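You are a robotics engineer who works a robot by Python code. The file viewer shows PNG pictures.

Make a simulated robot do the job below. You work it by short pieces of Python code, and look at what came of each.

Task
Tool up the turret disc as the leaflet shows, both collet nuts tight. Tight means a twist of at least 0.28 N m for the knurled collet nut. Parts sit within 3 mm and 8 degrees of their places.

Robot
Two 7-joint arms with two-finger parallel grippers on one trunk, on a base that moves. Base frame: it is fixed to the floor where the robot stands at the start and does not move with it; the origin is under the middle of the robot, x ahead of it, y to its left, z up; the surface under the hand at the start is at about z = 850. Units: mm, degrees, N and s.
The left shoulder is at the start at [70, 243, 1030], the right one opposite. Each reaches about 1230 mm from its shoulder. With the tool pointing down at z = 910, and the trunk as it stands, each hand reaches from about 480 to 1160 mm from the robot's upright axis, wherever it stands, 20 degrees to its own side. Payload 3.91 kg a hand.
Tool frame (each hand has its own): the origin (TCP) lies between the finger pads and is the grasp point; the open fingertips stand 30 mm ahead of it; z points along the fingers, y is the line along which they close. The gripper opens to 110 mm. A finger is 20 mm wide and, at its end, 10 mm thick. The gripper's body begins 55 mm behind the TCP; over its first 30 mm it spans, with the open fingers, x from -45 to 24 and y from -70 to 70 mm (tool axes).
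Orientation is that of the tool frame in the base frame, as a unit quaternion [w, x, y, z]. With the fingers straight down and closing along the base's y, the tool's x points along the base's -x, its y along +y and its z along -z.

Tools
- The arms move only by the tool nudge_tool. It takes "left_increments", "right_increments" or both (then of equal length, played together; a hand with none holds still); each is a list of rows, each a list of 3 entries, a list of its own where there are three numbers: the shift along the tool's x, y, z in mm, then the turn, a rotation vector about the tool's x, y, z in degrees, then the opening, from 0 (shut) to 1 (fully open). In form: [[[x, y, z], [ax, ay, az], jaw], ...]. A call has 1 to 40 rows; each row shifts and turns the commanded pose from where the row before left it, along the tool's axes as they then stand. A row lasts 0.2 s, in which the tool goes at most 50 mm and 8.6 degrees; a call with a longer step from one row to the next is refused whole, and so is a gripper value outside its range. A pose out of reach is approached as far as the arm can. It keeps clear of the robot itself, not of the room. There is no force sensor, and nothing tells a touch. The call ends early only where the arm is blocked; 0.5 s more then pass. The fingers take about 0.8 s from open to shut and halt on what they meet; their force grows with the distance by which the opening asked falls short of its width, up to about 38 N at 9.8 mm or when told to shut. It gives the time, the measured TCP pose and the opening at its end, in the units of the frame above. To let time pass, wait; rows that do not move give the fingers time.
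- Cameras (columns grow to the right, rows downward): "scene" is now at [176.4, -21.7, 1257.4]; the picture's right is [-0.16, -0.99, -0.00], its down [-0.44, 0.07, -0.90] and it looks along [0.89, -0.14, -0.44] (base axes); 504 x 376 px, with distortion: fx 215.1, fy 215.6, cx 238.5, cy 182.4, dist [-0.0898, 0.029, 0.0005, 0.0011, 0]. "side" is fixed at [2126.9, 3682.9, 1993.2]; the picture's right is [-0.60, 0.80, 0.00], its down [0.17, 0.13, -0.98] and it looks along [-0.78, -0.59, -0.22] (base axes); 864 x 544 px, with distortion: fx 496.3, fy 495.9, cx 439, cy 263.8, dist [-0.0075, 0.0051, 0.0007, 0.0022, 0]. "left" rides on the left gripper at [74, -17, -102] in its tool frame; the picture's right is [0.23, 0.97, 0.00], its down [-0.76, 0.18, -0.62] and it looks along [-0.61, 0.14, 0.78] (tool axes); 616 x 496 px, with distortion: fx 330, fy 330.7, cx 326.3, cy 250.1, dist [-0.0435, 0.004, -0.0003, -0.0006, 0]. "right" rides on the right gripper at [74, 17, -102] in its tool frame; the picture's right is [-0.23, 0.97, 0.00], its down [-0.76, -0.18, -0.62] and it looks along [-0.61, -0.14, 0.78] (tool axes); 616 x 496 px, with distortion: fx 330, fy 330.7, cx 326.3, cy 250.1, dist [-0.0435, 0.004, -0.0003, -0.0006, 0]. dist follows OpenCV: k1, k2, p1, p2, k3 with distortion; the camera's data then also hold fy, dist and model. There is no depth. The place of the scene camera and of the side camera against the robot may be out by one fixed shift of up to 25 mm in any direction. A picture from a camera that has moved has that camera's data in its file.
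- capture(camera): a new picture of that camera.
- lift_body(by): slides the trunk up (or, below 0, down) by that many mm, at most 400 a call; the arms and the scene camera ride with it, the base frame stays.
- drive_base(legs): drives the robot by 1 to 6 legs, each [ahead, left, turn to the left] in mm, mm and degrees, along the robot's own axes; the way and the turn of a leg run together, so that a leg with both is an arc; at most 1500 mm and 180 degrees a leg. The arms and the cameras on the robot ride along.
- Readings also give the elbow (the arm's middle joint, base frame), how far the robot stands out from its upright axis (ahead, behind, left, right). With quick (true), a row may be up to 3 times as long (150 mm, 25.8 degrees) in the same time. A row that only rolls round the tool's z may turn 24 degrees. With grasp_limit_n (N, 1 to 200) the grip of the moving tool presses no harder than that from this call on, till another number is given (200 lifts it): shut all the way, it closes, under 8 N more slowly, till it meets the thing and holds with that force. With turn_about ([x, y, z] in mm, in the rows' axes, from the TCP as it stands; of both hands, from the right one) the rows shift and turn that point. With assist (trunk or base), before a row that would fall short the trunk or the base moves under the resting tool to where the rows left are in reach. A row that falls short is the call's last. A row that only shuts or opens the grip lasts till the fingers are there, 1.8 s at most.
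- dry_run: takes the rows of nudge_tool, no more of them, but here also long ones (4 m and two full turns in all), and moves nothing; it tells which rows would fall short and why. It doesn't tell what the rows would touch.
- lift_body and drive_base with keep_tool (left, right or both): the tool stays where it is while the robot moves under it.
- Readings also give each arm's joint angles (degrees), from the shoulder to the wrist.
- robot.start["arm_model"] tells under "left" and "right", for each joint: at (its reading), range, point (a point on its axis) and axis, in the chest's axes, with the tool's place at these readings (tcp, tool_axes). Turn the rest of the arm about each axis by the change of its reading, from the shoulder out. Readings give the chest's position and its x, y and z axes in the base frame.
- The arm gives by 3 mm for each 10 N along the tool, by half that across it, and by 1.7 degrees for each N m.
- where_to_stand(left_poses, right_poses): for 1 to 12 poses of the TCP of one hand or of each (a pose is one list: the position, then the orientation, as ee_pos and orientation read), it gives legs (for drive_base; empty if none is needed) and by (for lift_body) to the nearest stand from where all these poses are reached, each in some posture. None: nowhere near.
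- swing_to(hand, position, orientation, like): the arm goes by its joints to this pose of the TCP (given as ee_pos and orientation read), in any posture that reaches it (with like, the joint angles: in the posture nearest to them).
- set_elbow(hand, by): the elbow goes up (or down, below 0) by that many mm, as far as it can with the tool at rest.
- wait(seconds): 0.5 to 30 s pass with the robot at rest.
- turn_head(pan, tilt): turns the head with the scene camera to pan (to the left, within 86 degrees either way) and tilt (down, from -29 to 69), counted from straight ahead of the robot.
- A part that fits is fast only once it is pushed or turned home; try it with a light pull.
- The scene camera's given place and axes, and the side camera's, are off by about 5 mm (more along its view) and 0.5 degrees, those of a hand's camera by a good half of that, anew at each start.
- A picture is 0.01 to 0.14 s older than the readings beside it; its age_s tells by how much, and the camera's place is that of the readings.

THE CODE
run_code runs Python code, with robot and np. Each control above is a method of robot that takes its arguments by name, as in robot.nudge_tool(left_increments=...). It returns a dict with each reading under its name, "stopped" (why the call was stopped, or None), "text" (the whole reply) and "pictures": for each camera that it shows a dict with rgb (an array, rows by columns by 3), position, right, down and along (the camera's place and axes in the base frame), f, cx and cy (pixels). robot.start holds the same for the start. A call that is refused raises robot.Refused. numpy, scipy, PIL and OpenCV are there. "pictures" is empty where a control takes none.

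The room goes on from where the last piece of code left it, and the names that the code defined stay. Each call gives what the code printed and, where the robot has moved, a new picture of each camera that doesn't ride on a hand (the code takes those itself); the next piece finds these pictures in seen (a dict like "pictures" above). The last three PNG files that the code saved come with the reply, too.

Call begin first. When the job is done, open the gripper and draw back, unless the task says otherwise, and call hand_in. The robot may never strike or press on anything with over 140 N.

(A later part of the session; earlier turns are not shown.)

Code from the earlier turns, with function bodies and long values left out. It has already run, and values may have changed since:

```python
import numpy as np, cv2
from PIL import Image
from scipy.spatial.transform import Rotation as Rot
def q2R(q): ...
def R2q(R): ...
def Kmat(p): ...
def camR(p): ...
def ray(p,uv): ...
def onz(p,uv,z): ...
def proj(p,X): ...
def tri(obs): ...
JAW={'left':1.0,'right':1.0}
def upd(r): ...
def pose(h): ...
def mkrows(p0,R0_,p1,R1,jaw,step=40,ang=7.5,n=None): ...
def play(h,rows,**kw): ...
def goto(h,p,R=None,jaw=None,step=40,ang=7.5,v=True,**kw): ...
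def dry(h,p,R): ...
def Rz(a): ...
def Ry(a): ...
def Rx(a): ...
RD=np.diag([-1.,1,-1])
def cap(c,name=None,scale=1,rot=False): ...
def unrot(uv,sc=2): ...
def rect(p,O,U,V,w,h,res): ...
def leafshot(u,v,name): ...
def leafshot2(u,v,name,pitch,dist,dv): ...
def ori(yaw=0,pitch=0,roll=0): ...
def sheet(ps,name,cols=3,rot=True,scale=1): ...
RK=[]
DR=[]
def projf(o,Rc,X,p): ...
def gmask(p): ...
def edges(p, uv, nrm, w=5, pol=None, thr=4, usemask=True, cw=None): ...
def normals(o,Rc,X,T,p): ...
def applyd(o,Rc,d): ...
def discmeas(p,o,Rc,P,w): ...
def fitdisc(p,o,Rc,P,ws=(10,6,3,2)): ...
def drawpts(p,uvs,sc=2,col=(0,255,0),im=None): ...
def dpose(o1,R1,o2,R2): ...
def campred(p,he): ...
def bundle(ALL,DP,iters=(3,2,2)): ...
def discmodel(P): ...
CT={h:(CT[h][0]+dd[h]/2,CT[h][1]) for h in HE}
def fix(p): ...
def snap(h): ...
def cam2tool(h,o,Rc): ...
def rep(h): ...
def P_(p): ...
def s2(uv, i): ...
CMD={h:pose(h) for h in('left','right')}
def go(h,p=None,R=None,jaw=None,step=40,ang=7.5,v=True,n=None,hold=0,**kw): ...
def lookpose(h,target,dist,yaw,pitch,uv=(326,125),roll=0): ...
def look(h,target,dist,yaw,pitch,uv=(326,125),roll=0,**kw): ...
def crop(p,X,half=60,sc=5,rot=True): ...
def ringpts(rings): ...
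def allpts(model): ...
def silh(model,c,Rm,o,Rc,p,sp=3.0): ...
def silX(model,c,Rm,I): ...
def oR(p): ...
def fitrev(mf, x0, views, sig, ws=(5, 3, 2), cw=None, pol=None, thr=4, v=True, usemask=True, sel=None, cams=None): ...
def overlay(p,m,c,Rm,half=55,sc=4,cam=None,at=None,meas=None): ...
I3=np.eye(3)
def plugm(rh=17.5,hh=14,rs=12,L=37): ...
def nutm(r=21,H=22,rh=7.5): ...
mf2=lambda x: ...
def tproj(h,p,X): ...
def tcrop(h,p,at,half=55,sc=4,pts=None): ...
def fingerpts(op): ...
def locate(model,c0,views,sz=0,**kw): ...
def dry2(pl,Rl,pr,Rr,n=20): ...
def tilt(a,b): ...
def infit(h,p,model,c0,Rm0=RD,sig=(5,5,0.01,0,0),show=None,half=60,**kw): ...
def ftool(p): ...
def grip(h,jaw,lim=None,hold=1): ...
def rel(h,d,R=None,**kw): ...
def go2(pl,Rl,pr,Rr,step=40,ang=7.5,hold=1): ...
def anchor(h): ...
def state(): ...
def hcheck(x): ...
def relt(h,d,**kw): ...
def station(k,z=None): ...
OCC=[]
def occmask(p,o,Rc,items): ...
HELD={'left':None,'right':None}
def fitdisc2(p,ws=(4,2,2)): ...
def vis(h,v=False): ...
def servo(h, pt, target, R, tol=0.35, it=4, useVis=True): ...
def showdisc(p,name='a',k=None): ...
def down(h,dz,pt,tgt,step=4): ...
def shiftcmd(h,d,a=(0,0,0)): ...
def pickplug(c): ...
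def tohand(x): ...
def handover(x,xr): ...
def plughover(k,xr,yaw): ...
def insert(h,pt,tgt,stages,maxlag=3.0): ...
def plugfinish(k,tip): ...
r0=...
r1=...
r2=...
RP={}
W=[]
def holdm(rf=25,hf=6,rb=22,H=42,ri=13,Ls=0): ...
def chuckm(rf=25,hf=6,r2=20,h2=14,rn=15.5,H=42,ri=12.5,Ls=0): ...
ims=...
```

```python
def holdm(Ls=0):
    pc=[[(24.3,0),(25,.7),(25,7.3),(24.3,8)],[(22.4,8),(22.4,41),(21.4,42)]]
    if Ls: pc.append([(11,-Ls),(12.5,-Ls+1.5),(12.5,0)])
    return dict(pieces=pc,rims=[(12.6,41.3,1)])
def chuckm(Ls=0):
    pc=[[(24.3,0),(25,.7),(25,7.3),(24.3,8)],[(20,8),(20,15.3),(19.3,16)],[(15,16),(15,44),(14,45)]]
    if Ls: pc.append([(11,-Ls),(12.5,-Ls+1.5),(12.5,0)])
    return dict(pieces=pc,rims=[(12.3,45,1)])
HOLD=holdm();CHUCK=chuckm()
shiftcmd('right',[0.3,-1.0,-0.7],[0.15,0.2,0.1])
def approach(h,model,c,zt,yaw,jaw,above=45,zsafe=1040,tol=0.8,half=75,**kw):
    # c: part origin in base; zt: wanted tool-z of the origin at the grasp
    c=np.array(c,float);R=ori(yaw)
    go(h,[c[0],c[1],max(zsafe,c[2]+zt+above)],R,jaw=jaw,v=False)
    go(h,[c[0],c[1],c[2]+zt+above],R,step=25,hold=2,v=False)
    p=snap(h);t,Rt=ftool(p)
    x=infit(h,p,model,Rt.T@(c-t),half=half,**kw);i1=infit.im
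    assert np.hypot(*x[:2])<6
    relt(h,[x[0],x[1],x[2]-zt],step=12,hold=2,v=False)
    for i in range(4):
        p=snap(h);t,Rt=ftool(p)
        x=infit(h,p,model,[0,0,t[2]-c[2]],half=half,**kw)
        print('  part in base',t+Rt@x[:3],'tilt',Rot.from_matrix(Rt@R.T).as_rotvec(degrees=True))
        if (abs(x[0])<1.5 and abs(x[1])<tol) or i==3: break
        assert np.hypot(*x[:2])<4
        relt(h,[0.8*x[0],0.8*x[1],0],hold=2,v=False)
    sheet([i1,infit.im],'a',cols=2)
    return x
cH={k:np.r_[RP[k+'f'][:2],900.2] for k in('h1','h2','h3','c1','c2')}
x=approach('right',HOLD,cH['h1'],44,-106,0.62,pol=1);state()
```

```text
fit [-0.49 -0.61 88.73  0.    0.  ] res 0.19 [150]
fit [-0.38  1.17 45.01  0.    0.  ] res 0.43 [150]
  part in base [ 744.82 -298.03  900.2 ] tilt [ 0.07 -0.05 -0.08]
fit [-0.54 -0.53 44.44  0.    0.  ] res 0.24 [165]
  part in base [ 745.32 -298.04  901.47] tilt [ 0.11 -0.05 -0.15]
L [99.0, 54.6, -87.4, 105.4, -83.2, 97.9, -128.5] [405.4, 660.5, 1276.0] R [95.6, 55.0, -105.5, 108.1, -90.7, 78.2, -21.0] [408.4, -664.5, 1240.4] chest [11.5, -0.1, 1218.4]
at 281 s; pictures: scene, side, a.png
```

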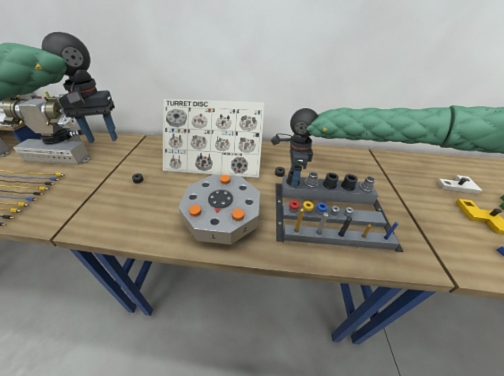

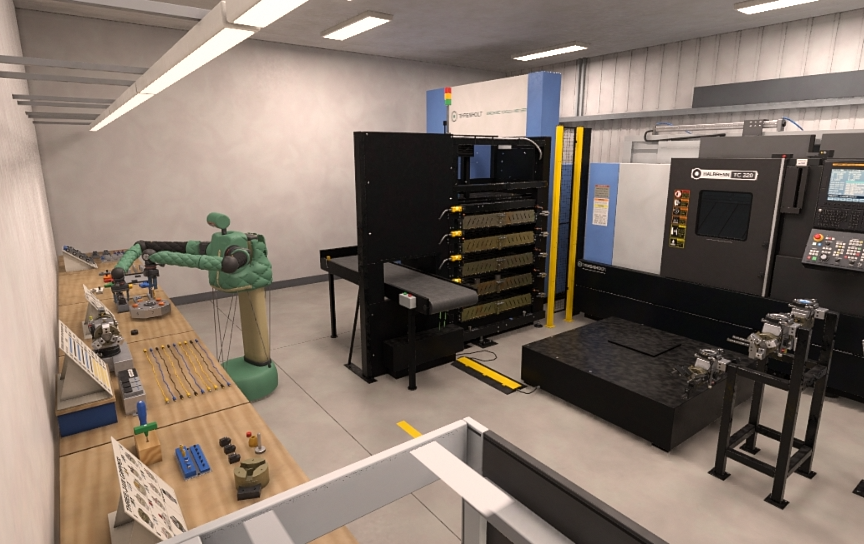

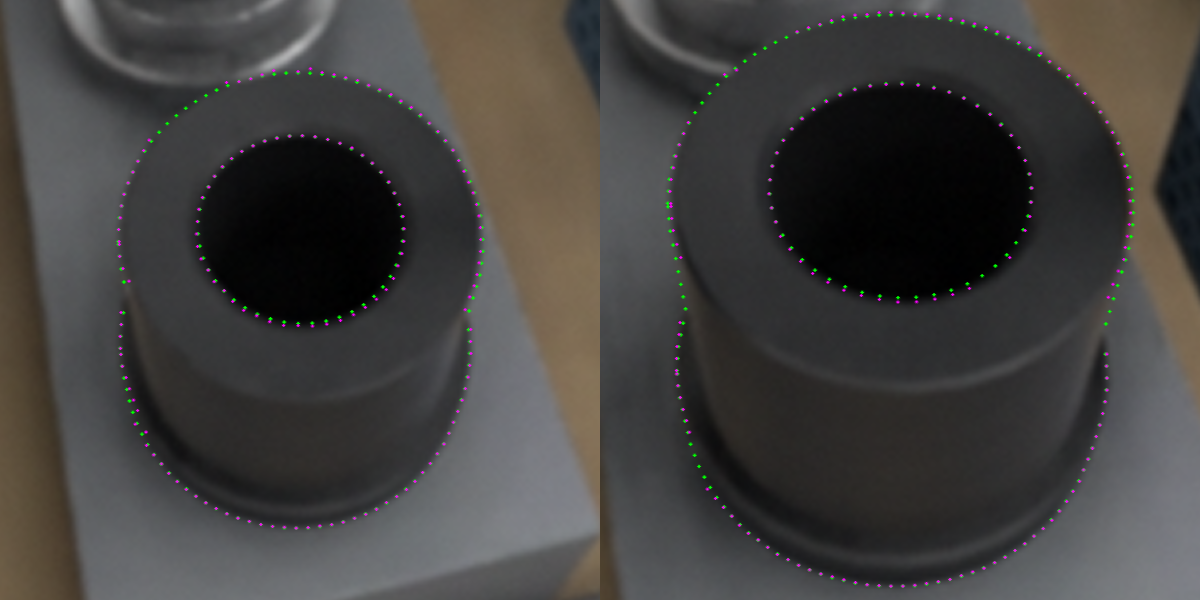

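```python
infit.__defaults__=(RD,(5,5,0,0,0),None,60)
grip('right',0.5);grip('right',0,15);grip('right',0,200)
p=snap('right');x=infit('right',p,HOLD,x[:3],pol=1,half=75)
rel('right',[0,0,20],step=5,hold=1);rel('right',[0,0,55],step=10,hold=1)
p=snap('right');x=infit('right',p,HOLD,x[:3],pol=1,half=85,sig=(5,5,5,0.5,0.5),show='a')
SHOW=np.array([680,-40,1130.])
pl_,Rl_=lookpose('left',SHOW-[0,0,50],240,-75,65,uv=(326,120));print(pl_)
print(robot.dry_run(left_increments=mkrows(*CMD['left'],pl_,Rl_,0.5))['text'])
```

```text
right opening 55.4 err [0.92 0.72 0.93]
right opening 44.0 err [0.82 0.12 1.13]
right opening 43.9 err [0.82 0.12 1.13]
fit [-0.15  0.37 44.44  0.    0.  ] res 0.17 [121]
right at [ 745.6 -297.4  965.7] err [0.32 0.72 1.23] ang [ 0.18  0.14 -0.17] open 43.9
right at [ 745.8 -298.  1019.5] err [0.52 0.12 0.03] ang [ 0.18  0.14 -0.17] open 43.9
fit [-0.06  0.46 43.61  0.1  -1.01] res 0.13 [128]
[ 653.99   65.97 1136.43]
left hand would fall short: row 11, 12, 13 (row 11: joint 7 at its end (1 is at the shoulder); short by 6.0 mm and 3.0 degrees; another posture of the arm reaches the last pose; with assist the robot looks for a place from which the rows are in reach)
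at 287 s; pictures: scene, side, a.png
```

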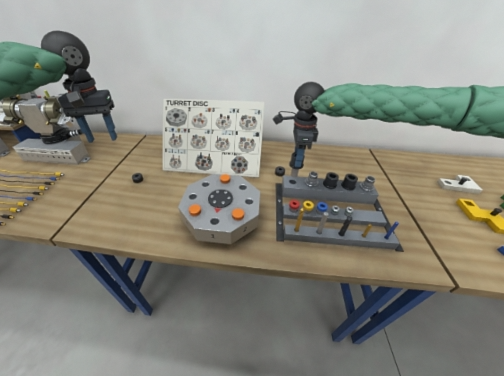

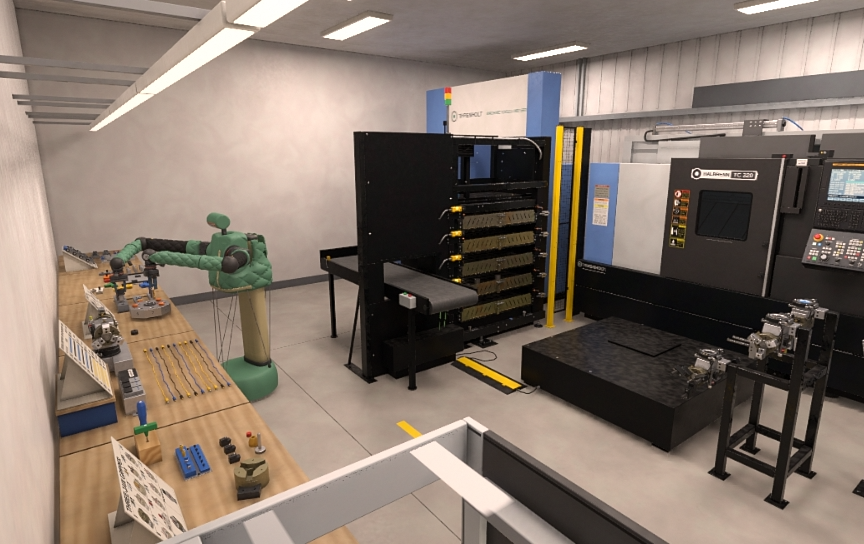

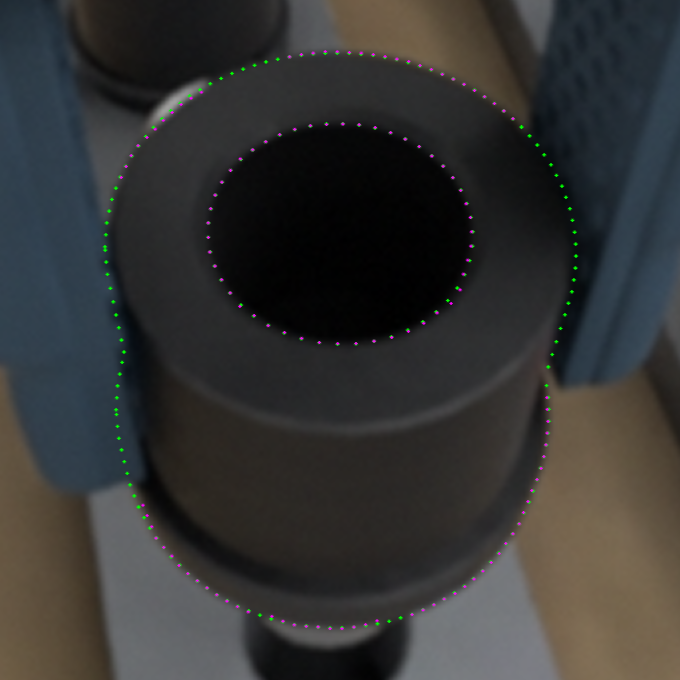

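```python
def lookR(h,target,dist,R,uv=(326,120)):
    d=R@CT[h][1]@np.array([(uv[0]-326.3)/330,(uv[1]-250.1)/330,1]);d/=np.linalg.norm(d)
    return np.array(target)-dist*d-R@CT[h][0],R
def sideR(yaw=0,dn=0): return Rz(yaw)@Rx(-90+dn)@ori(90)
SHOW=np.array([700,-40,1160.])
WL=lookR('left',SHOW-[0,0,45],235,sideR(0,-5),uv=(326,100));print(WL[0])
print(robot.dry_run(left_increments=mkrows(*CMD['left'],*WL,0.5))['text'])
rel('right',[0,0,60],v=False)
JAW['left']=1.0
go2(*WL,SHOW,ori(0));state()
pl=snap('left');pr=snap('right')
Image.fromarray(cv2.resize(pl['rgb'][:330],None,fx=2.2,fy=2.2,interpolation=cv2.INTER_CUBIC)).save('a.png')
```

```text
[ 694.74   79.26 1086.7 ]
every row is in reach
left err [-1.84  1.34  2.2   0.13 -0.51  0.19] 109.4
right err [-0.9  -2.   -0.2   0.11  0.11 -0.23] 43.9
L [61.0, 54.5, -70.1, 114.1, -12.1, 33.7, -93.3] [374.4, 661.1, 1067.1] R [103.9, 34.2, -91.6, 109.4, -77.5, 91.8, -104.6] [524.4, -517.1, 1331.5] chest [12.6, 1.4, 1219.9]
at 292 s; pictures: scene, side, a.png
```

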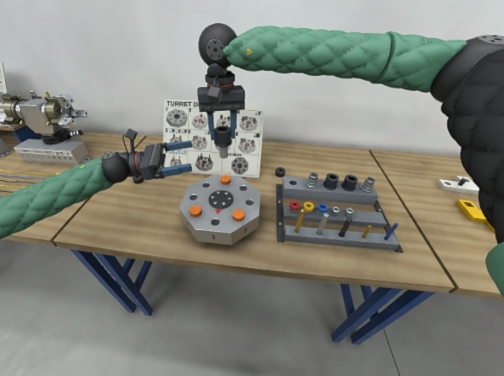

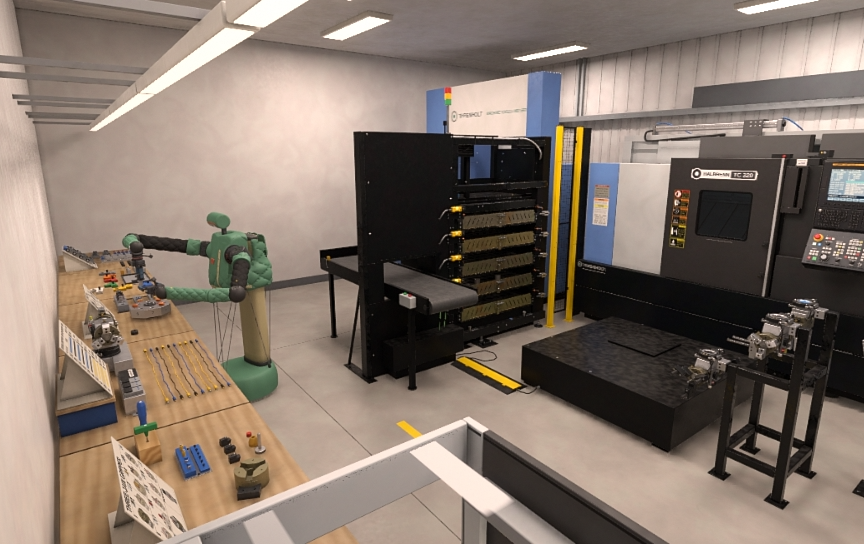

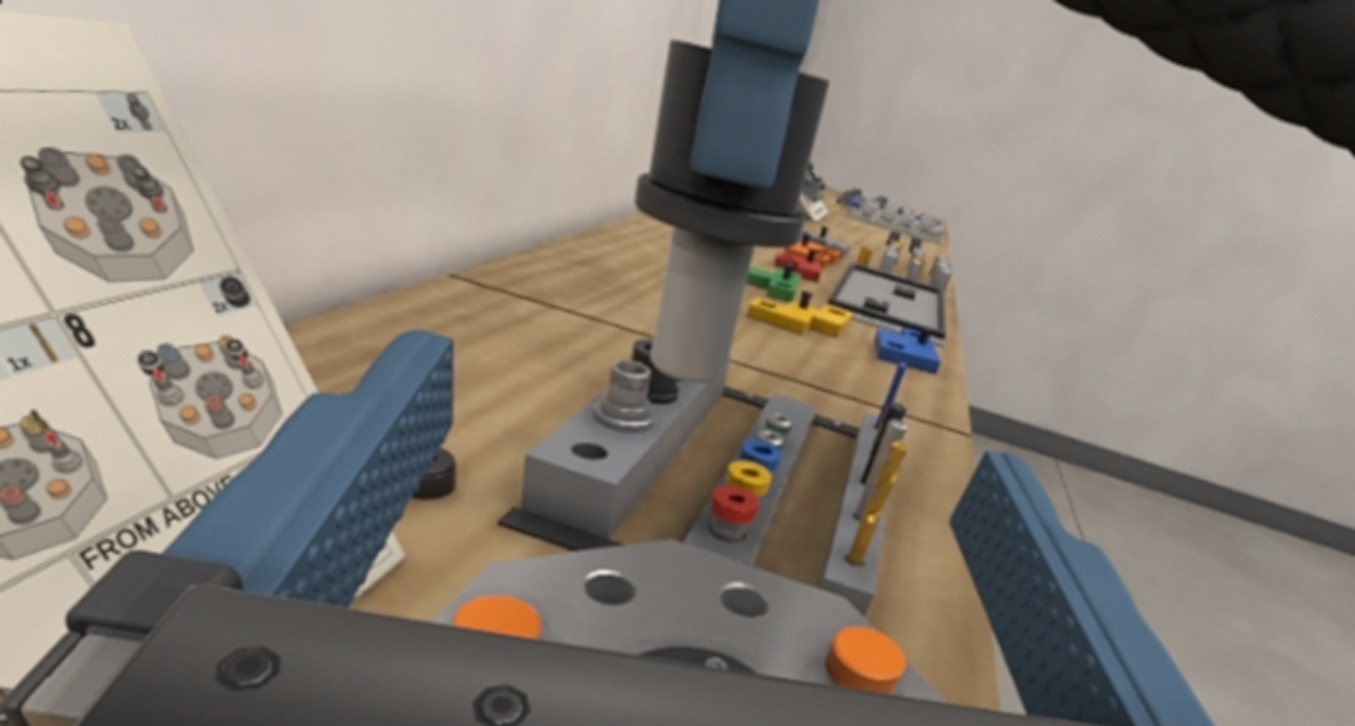

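```python
def incam(pa,pb):
    # camera of picture pa in the tool frame of the hand that took pb
    t,Rt=ftool(pb);o,Rc=oR(pa);return Rt.T@(o-t),Rt.T@Rc
mf=lambda x:(holdm(x[5]),x[:3],tilt(x[3],x[4])@RD)
cl=incam(pl,pr)
xs=fitrev(mf,[0,0.4,44.4,0,0,45],[pl],[3,3,3,3,3,8],cams=[cl],ws=(6,4,2))
i1=overlay(pl,*mf(xs),cam=cl,half=90,meas=fitrev.M[0])
x=infit('right',pr,holdm(xs[5]),[0,0.4,44.4],pol=1,half=90,sig=(5,5,0,0,0))
sheet([i1,infit.im],'a',cols=2)
```

```text
fit [-0.37 -1.5  45.15 -1.51 -0.08 46.87] res 0.28 [118]
fit [-0.2   0.35 44.4   0.    0.  ] res 0.2 [135]
at 292 s; pictures: a.png
```

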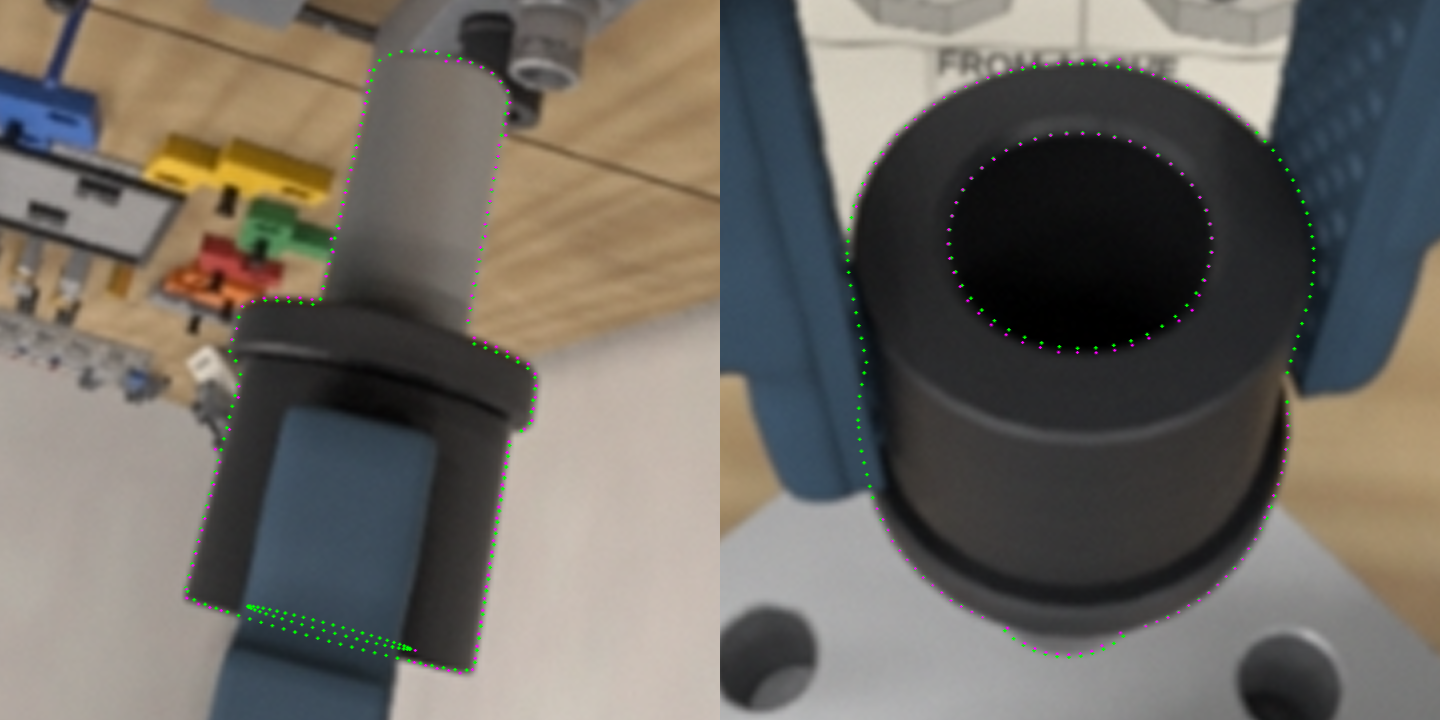

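```python
HOLDS=holdm(46)
PARK=(np.array([700,280,1150.]),sideR(0,10))
go('left',*PARK,v=False)
def hover(h,pt,tgt,yaw,gap=4,zsafe=None,tol=0.5):
    R=ori(yaw);tg=np.array(tgt,float)
    z=max(CMD[h][0][2],zsafe or 0)
    q=tg+[0,0,gap]-R@pt
    go(h,[q[0],q[1],max(z,q[2]+30)],R,v=False)
    go(h,q+[0,0,10],R,step=25,hold=2,v=False)
    t,Rt,p=vis(h);e=tg+[0,0,gap]-(t+Rt@pt)
    rel(h,e,step=10,hold=2,v=False)
    p=servo(h,pt,tg+[0,0,gap],R,tol=tol);state();showdisc(p);return p
HELD['right']=(HOLDS,np.array([-0.2,0.35,44.4]),RD)
tip=np.array([-0.2,0.35,44.4+46])
p=hover('right',tip,station(1),-16)
```

```text
servo err [-1.1  -0.4  -0.24] [-0.18 -0.15 -0.29]
 servo err [ 0.27  0.66 -0.33] [-0.17 -0.01 -0.25]
 servo err [-0.53 -0.36  0.46] [-0.22 -0.09 -0.32]
 servo err [-0.47 -0.26 -0.34] [-0.19 -0.07 -0.31]
 servo err [ 0.59  0.47 -0.37] [-0.19 -0.09 -0.27]
L [73.4, 71.1, -73.2, 110.4, -19.6, 52.8, -79.5] [273.3, 742.3, 1171.5] R [97.7, 32.0, -98.3, 124.3, -87.4, 82.6, -72.5] [549.3, -497.0, 1280.5] chest [11.4, 2.8, 1219.0]
at 301 s; pictures: scene, side, a.png
```

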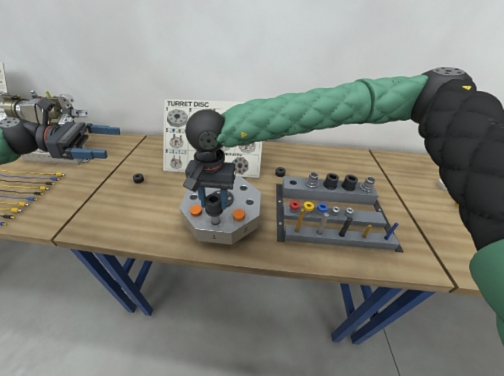

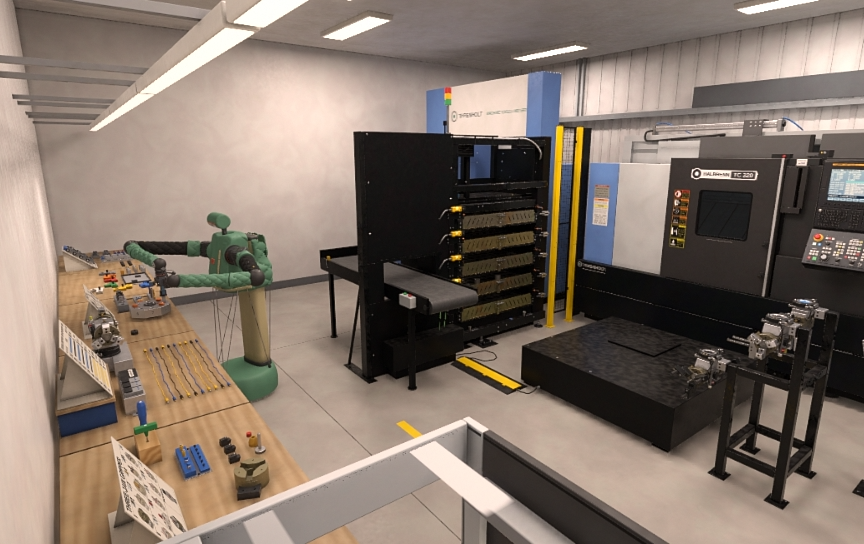

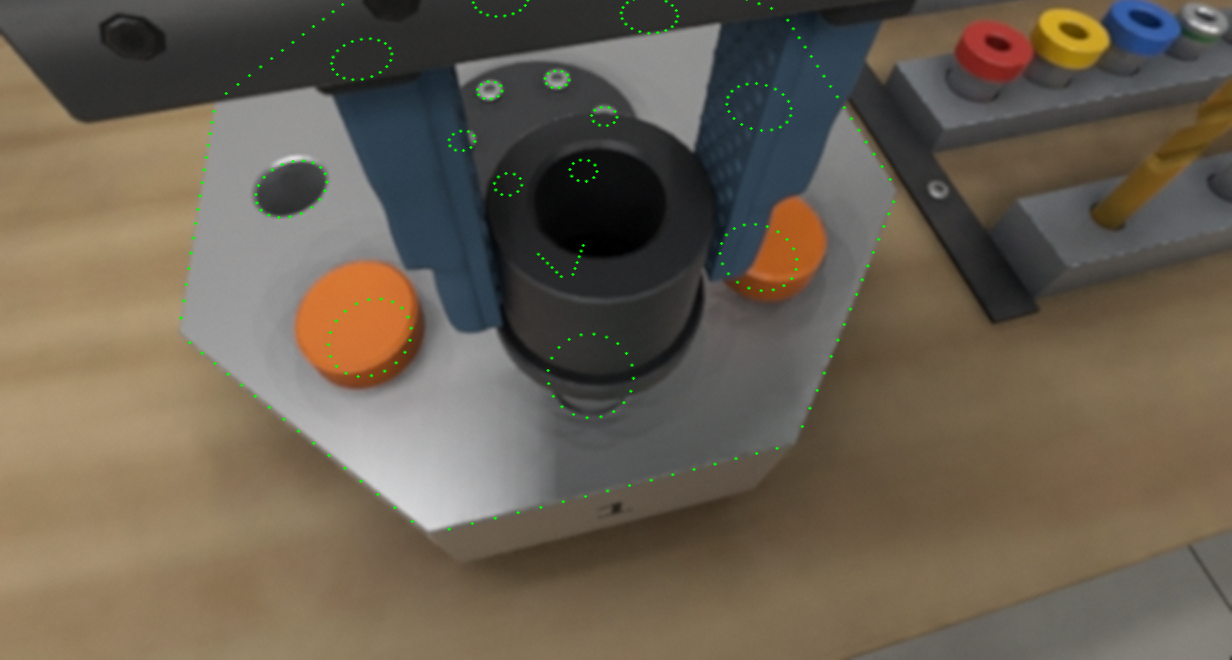

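```python
e,ov,p=insert('right',tip,station(1),(5,4,5,10,10,10,4,3,2,2,2))
x=infit('right',p,HOLD,[0,0.4,44.4],pol=1,half=90,sig=(5,5,5,0,0),show='b');showdisc(p)
```

```text
down 5 pt-tgt [-0.39 -0.21 -0.02] lag [-1.08 -0.55  0.44] tilt [0.18 0.03 0.27] 43.9
down 4 pt-tgt [ 0.1   0.17 -4.11] lag [-0.69 -0.05  0.36] tilt [ 0.1  -0.03  0.24] 43.9
down 5 pt-tgt [ -0.    -0.18 -10.26] lag [-0.71 -0.51 -0.8 ] tilt [0.18 0.02 0.27] 43.9
down 10 pt-tgt [ -0.08  -0.16 -19.24] lag [-1.07 -0.53  0.22] tilt [ 0.2  -0.15  0.18] 43.9
down 10 pt-tgt [ -0.54  -0.07 -30.05] lag [-1.37 -0.45 -0.59] tilt [ 0.21 -0.06  0.19] 43.9
down 10 pt-tgt [ -0.56   0.14 -39.71] lag [-1.15 -0.19 -0.25] tilt [0.18 0.09 0.26] 43.9
down 4 pt-tgt [ -0.45   0.28 -43.61] lag [-1.04 -0.04 -0.15] tilt [0.17 0.09 0.24] 43.9
down 3 pt-tgt [ -0.5   -0.02 -45.83] lag [-1.09 -0.58  0.64] tilt [0.32 0.1  0.27] 43.9
down 2 pt-tgt [ -0.67  -0.18 -45.9 ] lag [-0.93 -0.46  2.56] tilt [0.15 0.3  0.33] 43.9
down 2 pt-tgt [ -0.44  -0.31 -46.1 ] lag [-0.63 -0.44  4.36] tilt [0.05 0.34 0.33] 43.9
contact, overtravel 4.5
fit [ 0.02  0.43 44.13  0.    0.  ] res 0.21 [106]
at 310 s; pictures: scene, side, b.png, a.png
```

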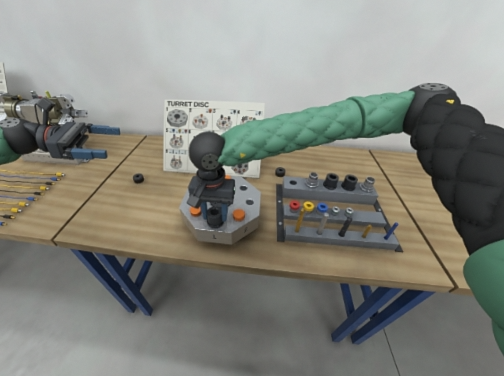

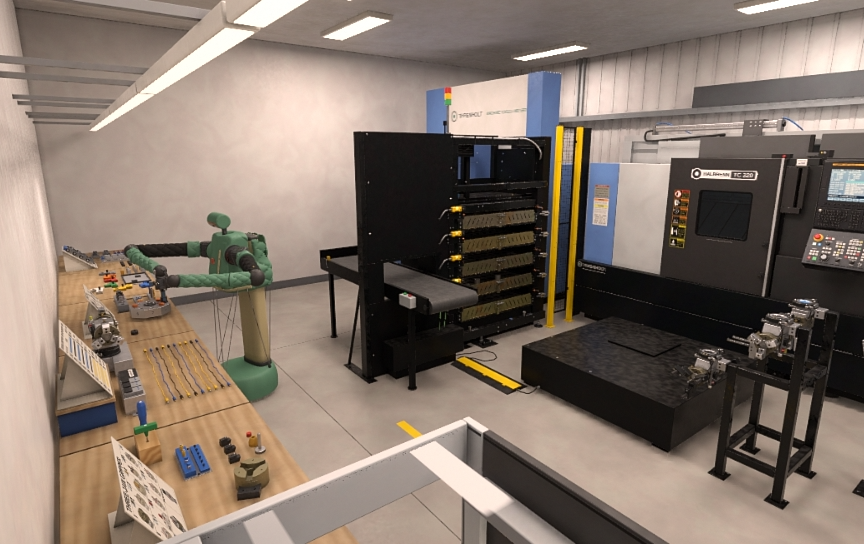

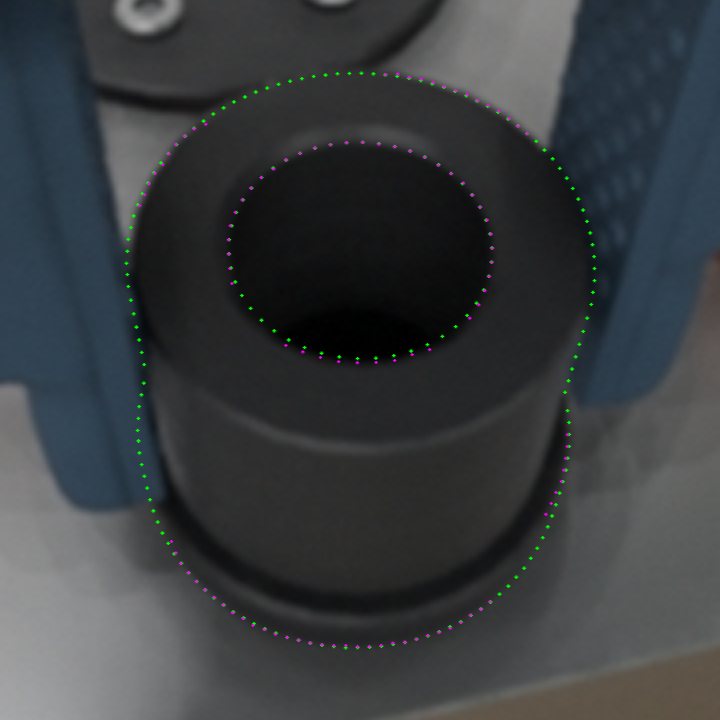

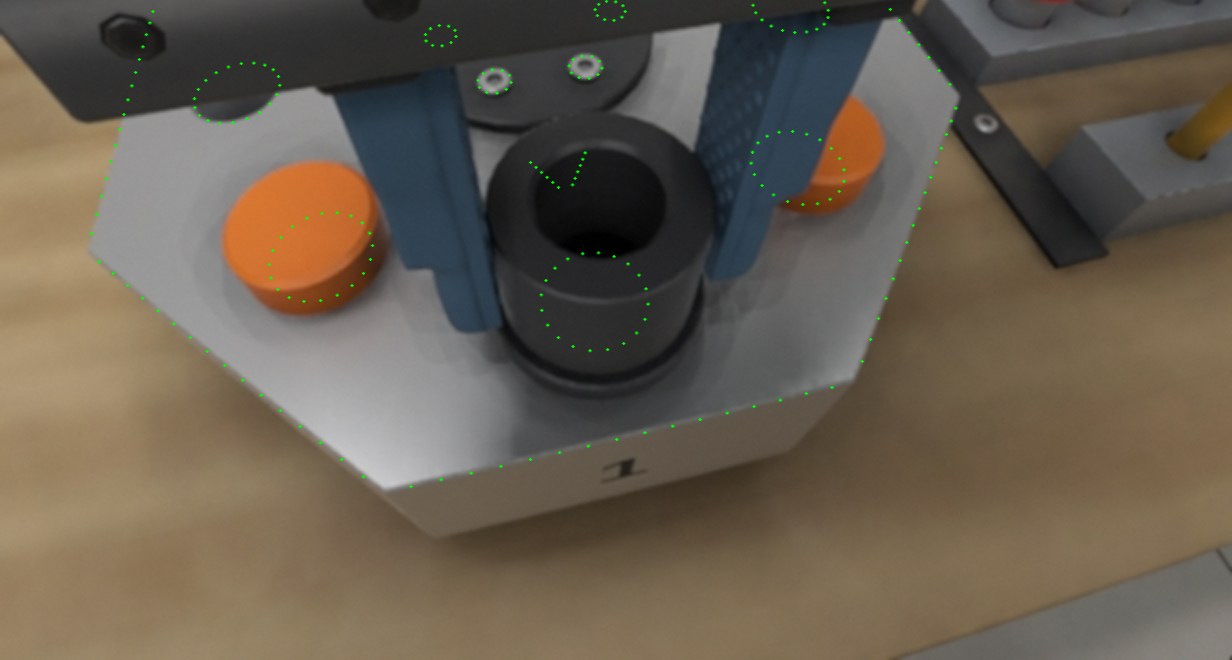

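```python
def release(h,ov,jaw,up=60):
    if ov>1.2: rel(h,[0,0,ov-1],v=False)
    grip(h,jaw);HELD[h]=None
    rel(h,[0,0,up],step=15,hold=1,v=False)
def checkpart(h,model,c,name='c',sig=(1,1,5),half=65,**kw):
    t,Rt,p=vis(h,True)
    mf=lambda x:(model,x[:3],I3)
    x_=fitrev(mf,c,[p],sig,**kw);print('offset from place',x_-c)
    Image.fromarray(overlay(p,*mf(x_),half=half)).save(name+'.png');return x_
release('right',ov,0.55);OCC.append((HOLD,station(1),I3))
checkpart('right',HOLD,station(1),pol=1)
def fetch_holder(key,model,zt,jaw,pre,**kw):
    go('right',np.r_[CMD['right'][0][:2],1080],v=False)
    x=approach('right',model,cH[key],zt,-106,jaw,**kw)
    grip('right',pre);grip('right',0,15);grip('right',0,200)
    p=snap('right');x=infit('right',p,model,x[:3],half=75,**kw)
    rel('right',[0,0,20],step=5,hold=1,v=False);rel('right',[0,0,55],step=10,hold=1,v=False);rel('right',[0,0,75],v=False)
    p=snap('right');x2=infit('right',p,model,x[:3],half=85,sig=(5,5,5,0,0),show='b',**kw)
    assert np.linalg.norm(x2[:3]-x[:3])<2.5
    return x[:3]
x=fetch_holder('h2',HOLD,44,0.62,0.5,pol=1)
HELD['right']=(HOLDS,x,RD);tip=x+[0,0,46]
p=hover('right',tip,station(4),-106,tol=0.7)
```

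```text
right opening 60.8 err [-0.8  -1.54  0.57]
vis [ 578.9     2.74 1032.27] res 0.16 143 [-0.38 -0.51  0.    0.03 -0.02 -0.01]
fit [578.59   3.37 928.27] res 0.26 [140]
offset from place [-0.16 -0.11 -0.3 ]
fit [-3.05  1.06 86.82  0.    0.  ] res 0.18 [138]
fit [ 0.92 -1.26 44.72  0.    0.  ] res 0.54 [154]
  part in base [ 707.89 -427.86  900.2 ] tilt [ 0.13 -0.02  0.42]
fit [ 0.93  0.   44.42  0.    0.  ] res 0.42 [155]
  part in base [ 707.47 -429.23  900.2 ] tilt [0.08 0.05 0.44]
right opening 54.9 err [ 1.76  1.27 -1.48]
right opening 43.9 err [ 1.36  0.57 -1.48]
right opening 43.7 err [ 1.36  0.77 -1.48]
fit [ 1.27  0.25 44.42  0.    0.  ] res 0.5 [110]
fit [ 1.63  0.43 43.39  0.    0.  ] res 0.19 [135]
 servo err [ 0.86 -1.44  1.17] [-0.06 -0.04  0.16]
 servo err [0.05 0.43 0.37] [-0.04 -0.06  0.07]
L [73.2, 71.1, -72.4, 110.4, -19.8, 53.0, -78.9] [273.7, 741.5, 1166.3] R [96.0, 40.4, -96.8, 111.8, -87.3, 85.3, -2.8] [505.1, -566.5, 1256.2] chest [10.3, 1.8, 1214.9]
at 335 s; pictures: scene, side, c.png, b.png, a.png
```

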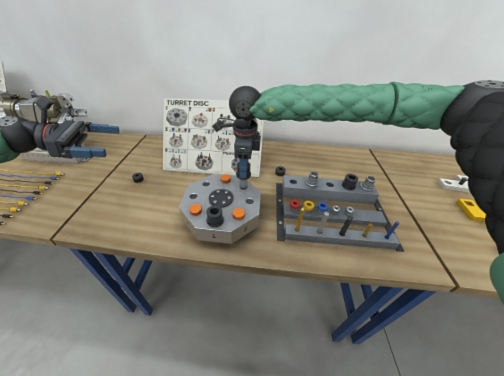

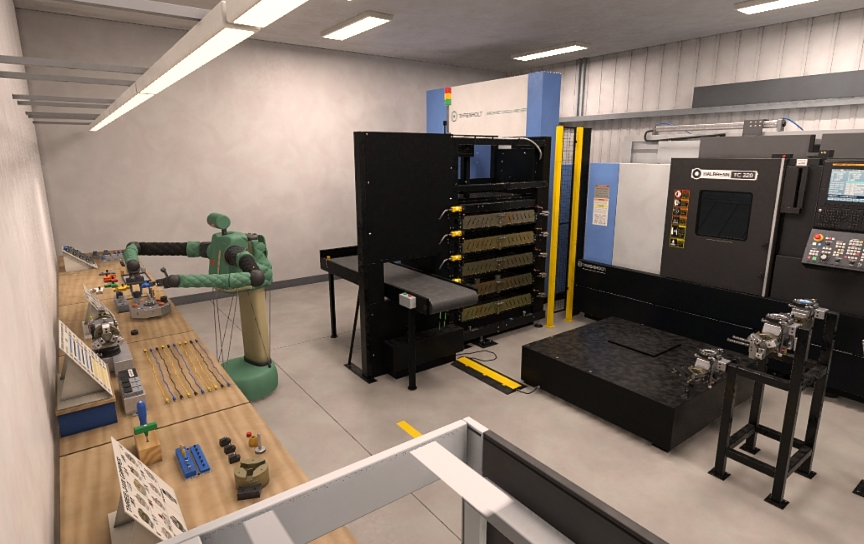

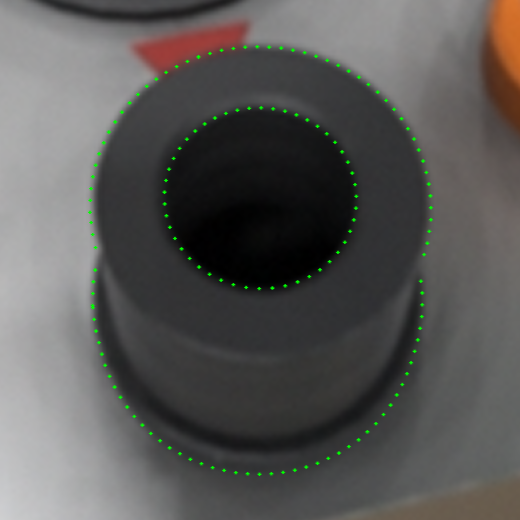

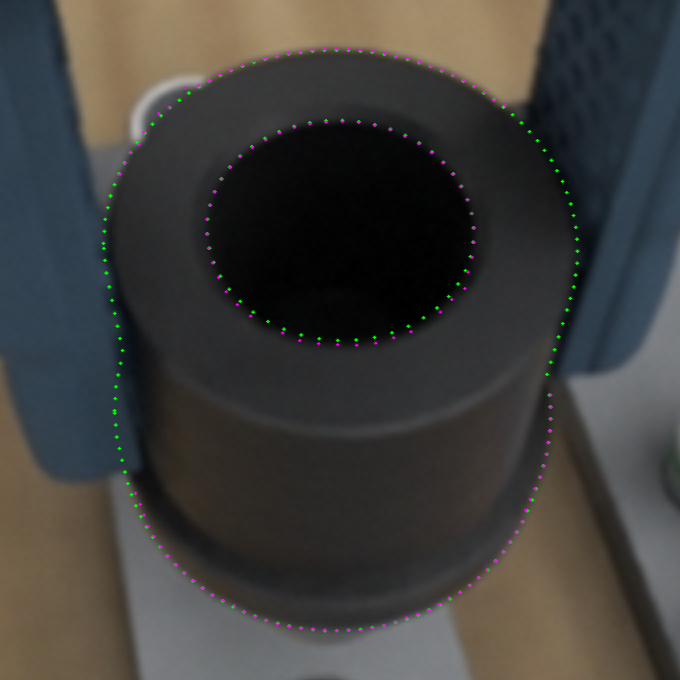

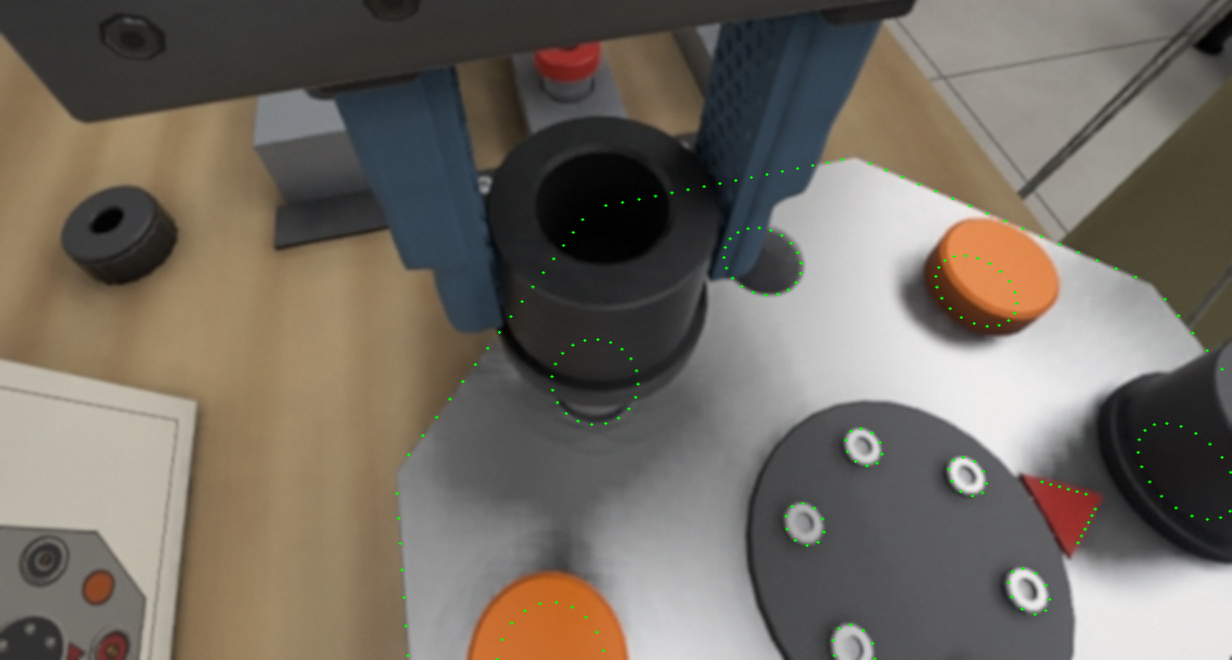

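```python
def seat_holder(k,tip,model,jaw,**kw):
    e,ov,p=insert('right',tip,station(k),(5,4,5,10,10,10,4,3,2,2,2))
    assert e[2]<-44
    release('right',ov,jaw);OCC.append((model,station(k),I3))
    return checkpart('right',model,station(k),**kw)
seat_holder(4,tip,HOLD,0.55,pol=1)
x=fetch_holder('h3',HOLD,44,0.62,0.5,pol=1)
HELD['right']=(HOLDS,x,RD);tip=x+[0,0,46]
p=hover('right',tip,station(6),-106,tol=0.7)
```

```text
down 5 pt-tgt [-0.81  0.2  -0.51] lag [-0.13  0.76  0.27] tilt [ 0.07  0.01 -0.12] 43.7
down 4 pt-tgt [ 0.02 -0.46 -4.76] lag [0.76 0.3  0.02] tilt [-0.06  0.05 -0.07] 43.7
down 5 pt-tgt [-0.53 -0.29 -9.78] lag [0.06 0.46 0.  ] tilt [-0.05 -0.04 -0.11] 43.7
down 10 pt-tgt [ -0.48  -0.24 -20.34] lag [ 0.12  0.43 -0.56] tilt [-0.   -0.04 -0.15] 43.7
down 10 pt-tgt [ -0.23  -0.25 -29.72] lag [0.39 0.38 0.06] tilt [ 0.03 -0.02 -0.08] 43.7
down 10 pt-tgt [ -0.48  -0.33 -40.01] lag [ 0.15  0.36 -0.23] tilt [-0.01 -0.02 -0.14] 43.7
down 4 pt-tgt [ -0.34  -0.23 -43.78] lag [ 0.22  0.42 -0.01] tilt [ 0.01 -0.06 -0.05] 43.7
down 3 pt-tgt [ -0.38  -0.25 -46.99] lag [ 0.21  0.41 -0.22] tilt [ 0.01 -0.05 -0.06] 43.7
down 2 pt-tgt [ -0.38  -0.13 -47.18] lag [0.14 0.27 1.59] tilt [ 0.17 -0.09 -0.13] 43.7
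down 2 pt-tgt [ -0.36  -0.06 -47.19] lag [0.07 0.2  3.58] tilt [ 0.26 -0.14 -0.12] 43.7
contact, overtravel 4.2
right opening 60.7 err [0.11 0.96 0.41]
vis [ 710.77 -103.86 1031.23] res 0.18 105 [-0.04 -0.39 -0.11  0.01  0.01  0.  ]
fit [ 712.68 -102.22  928.06] res 0.17 [144]
offset from place [-0.17  0.02 -0.51]
fit [-1.28 -1.24 88.65  0.    0.  ] res 0.2 [145]
fit [-0.01 -0.69 45.04  0.    0.  ] res 0.52 [168]
  part in base [ 688.21 -494.4   900.2 ] tilt [0.06 0.15 0.4 ]
right opening 54.7 err [ 0.94 -0.65  0.75]
right opening 43.9 err [ 1.04 -0.75  1.35]
right opening 43.9 err [ 1.04 -0.75  1.35]
fit [ 0.24  0.34 45.04  0.    0.  ] res 0.34 [118]
fit [ 0.47  0.44 44.42  0.    0.  ] res 0.17 [128]
 servo err [-0.44  1.21  0.02] [ 0.1  -0.05 -0.35]
 servo err [ 0.5  -0.45  0.09] [ 0.09 -0.04 -0.37]
L [72.1, 71.0, -71.1, 110.5, -20.4, 53.0, -78.4] [271.5, 743.2, 1164.6] R [94.2, 26.6, -94.6, 101.6, -87.4, 86.4, 0.5] [571.7, -451.0, 1249.1] chest [12.4, 4.6, 1215.9]
at 368 s; pictures: scene, side, c.png, b.png, a.png
```

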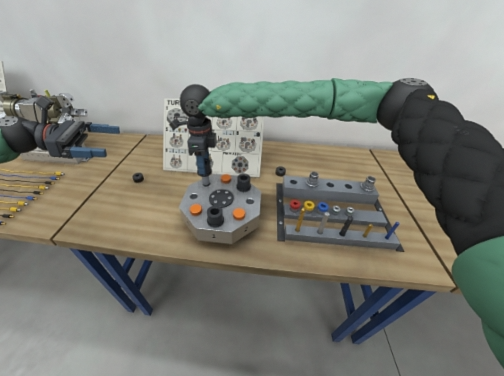

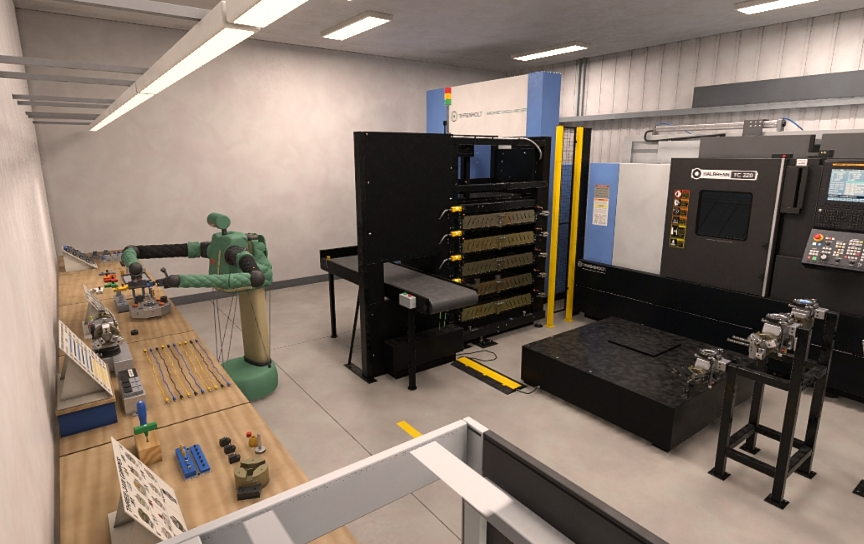

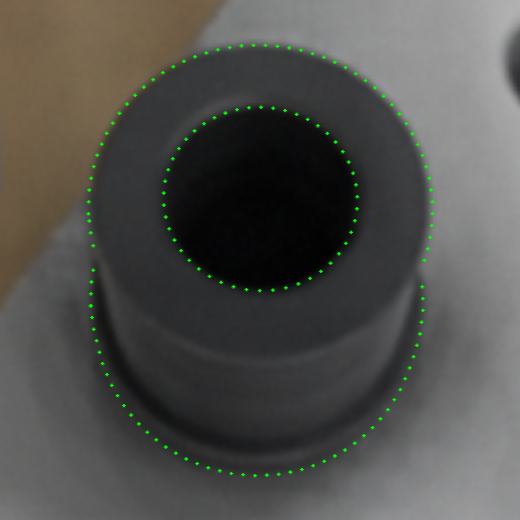

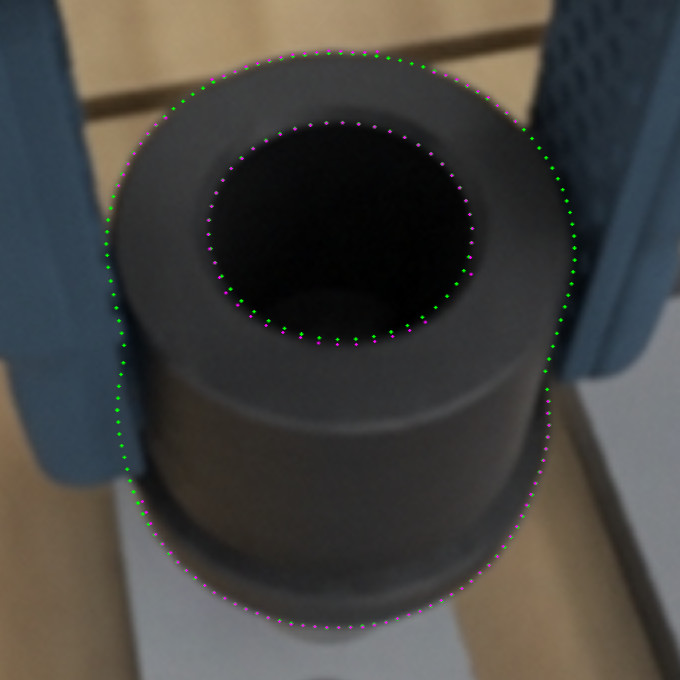

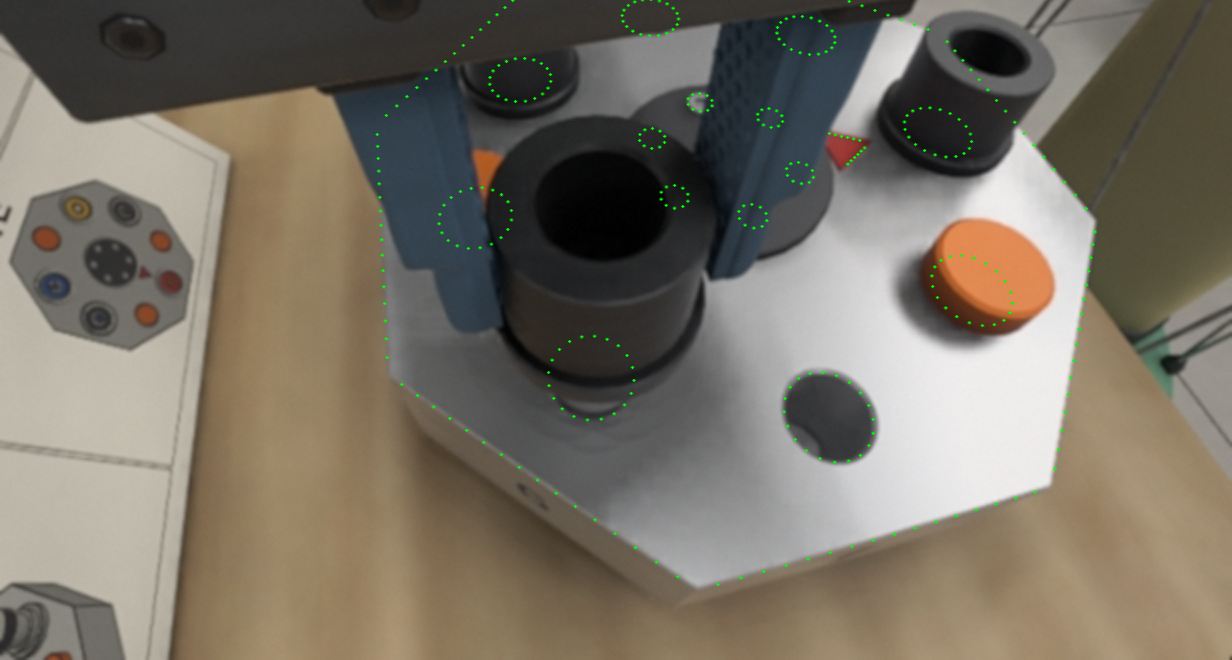

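```python
seat_holder(6,tip,HOLD,0.55,pol=1)
CHR=dict(pieces=CHUCK['pieces'],hide=[0,1,2],rims=[(12.3,45,1),(14.9,44.2,-1)])
for k,vs in [('c1',[W[0],W[1],W[2],W[5],W[4],RK[1]]),('c2',[W[3],W[4],RK[0],RK[2]])]:
    mf=lambda x:(dict(pieces=CHUCK['pieces'],hide=[0,1,2],rims=[(x[3],45,1)]),x[:3],I3)
    x=fitrev(mf,list(cH[k])+[12.3],vs,[5,5,5,2],ws=(3,2));cH[k]=np.r_[x[:2],899.6]
CHR=dict(pieces=CHUCK['pieces'],hide=[0,1,2],rims=[(12.3,45,1)])
go('right',np.r_[CMD['right'][0][:2],1080],v=False)
x=approach('right',CHR,cH['c1'],48,-106,0.5);state()
```

```text
down 5 pt-tgt [-0.5  -0.6  -0.08] lag [-0.2  -0.01  1.4 ] tilt [-0.03  0.02  0.36] 43.9
down 4 pt-tgt [-0.39 -0.63 -4.65] lag [-0.12 -0.01  0.83] tilt [-0.04 -0.    0.42] 43.9
down 5 pt-tgt [ -0.28  -0.72 -10.12] lag [-0.01 -0.1   0.35] tilt [-0.04 -0.01  0.39] 43.9
down 10 pt-tgt [ -0.37  -0.5  -19.07] lag [-0.5   0.25  1.41] tilt [-0.12 -0.26  0.38] 43.9
down 10 pt-tgt [ -0.4   -0.68 -29.43] lag [-0.09 -0.03  1.04] tilt [-0.06  0.02  0.33] 43.9
down 10 pt-tgt [ -0.14  -1.   -39.58] lag [ 0.11 -0.31  0.9 ] tilt [-0.09 -0.02  0.38] 43.9
down 4 pt-tgt [ -0.39  -0.8  -43.97] lag [-0.13 -0.01  0.5 ] tilt [-0.15 -0.01  0.37] 43.9
down 3 pt-tgt [ -0.43  -0.7  -46.46] lag [-0.14  0.12  1.01] tilt [-0.16  0.01  0.36] 43.9
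down 2 pt-tgt [ -0.54  -0.75 -46.62] lag [-0.17  0.2   2.85] tilt [-0.25  0.06  0.38] 43.9
down 2 pt-tgt [ -0.51  -0.68 -46.64] lag [-0.15  0.23  4.84] tilt [-0.23  0.05  0.38] 43.9
contact, overtravel 4.5
right opening 60.7 err [-1.55 -1.35  0.98]
vis [ 747.51   22.13 1033.55] res 0.24 110 [-0.71 -0.12 -0.17  0.02 -0.01 -0.01]
fit [748.05  23.16 928.03] res 0.17 [136]
offset from place [-0.27 -0.38 -0.54]
fit [ 726.48 -363.03  900.08   12.21] res 0.63 [48, 48, 48, 47, 36, 48]
fit [ 671.37 -559.64  899.61   12.17] res 0.11 [48, 48, 24, 16]
fit [-0.62  1.22 92.29  0.    0.  ] res 0.06 [48]
fit [ 0.33 -1.27 50.33  0.    0.  ] res 0.66 [48]
  part in base [ 726.58 -364.4   899.6 ] tilt [ 0.06 -0.21  0.  ]
fit [ 0.21 -0.45 50.61  0.    0.  ] res 0.56 [48]
  part in base [ 726.39 -363.75  899.6 ] tilt [ 0.08 -0.22 -0.  ]
L [71.2, 70.9, -70.4, 110.1, -20.5, 53.3, -78.6] [272.9, 743.0, 1165.1] R [87.7, 62.3, -95.0, 109.4, -93.9, 83.2, -26.6] [353.1, -702.8, 1201.7] chest [10.1, 1.4, 1217.3]
at 387 s; pictures: scene, side, c.png, a.png
```

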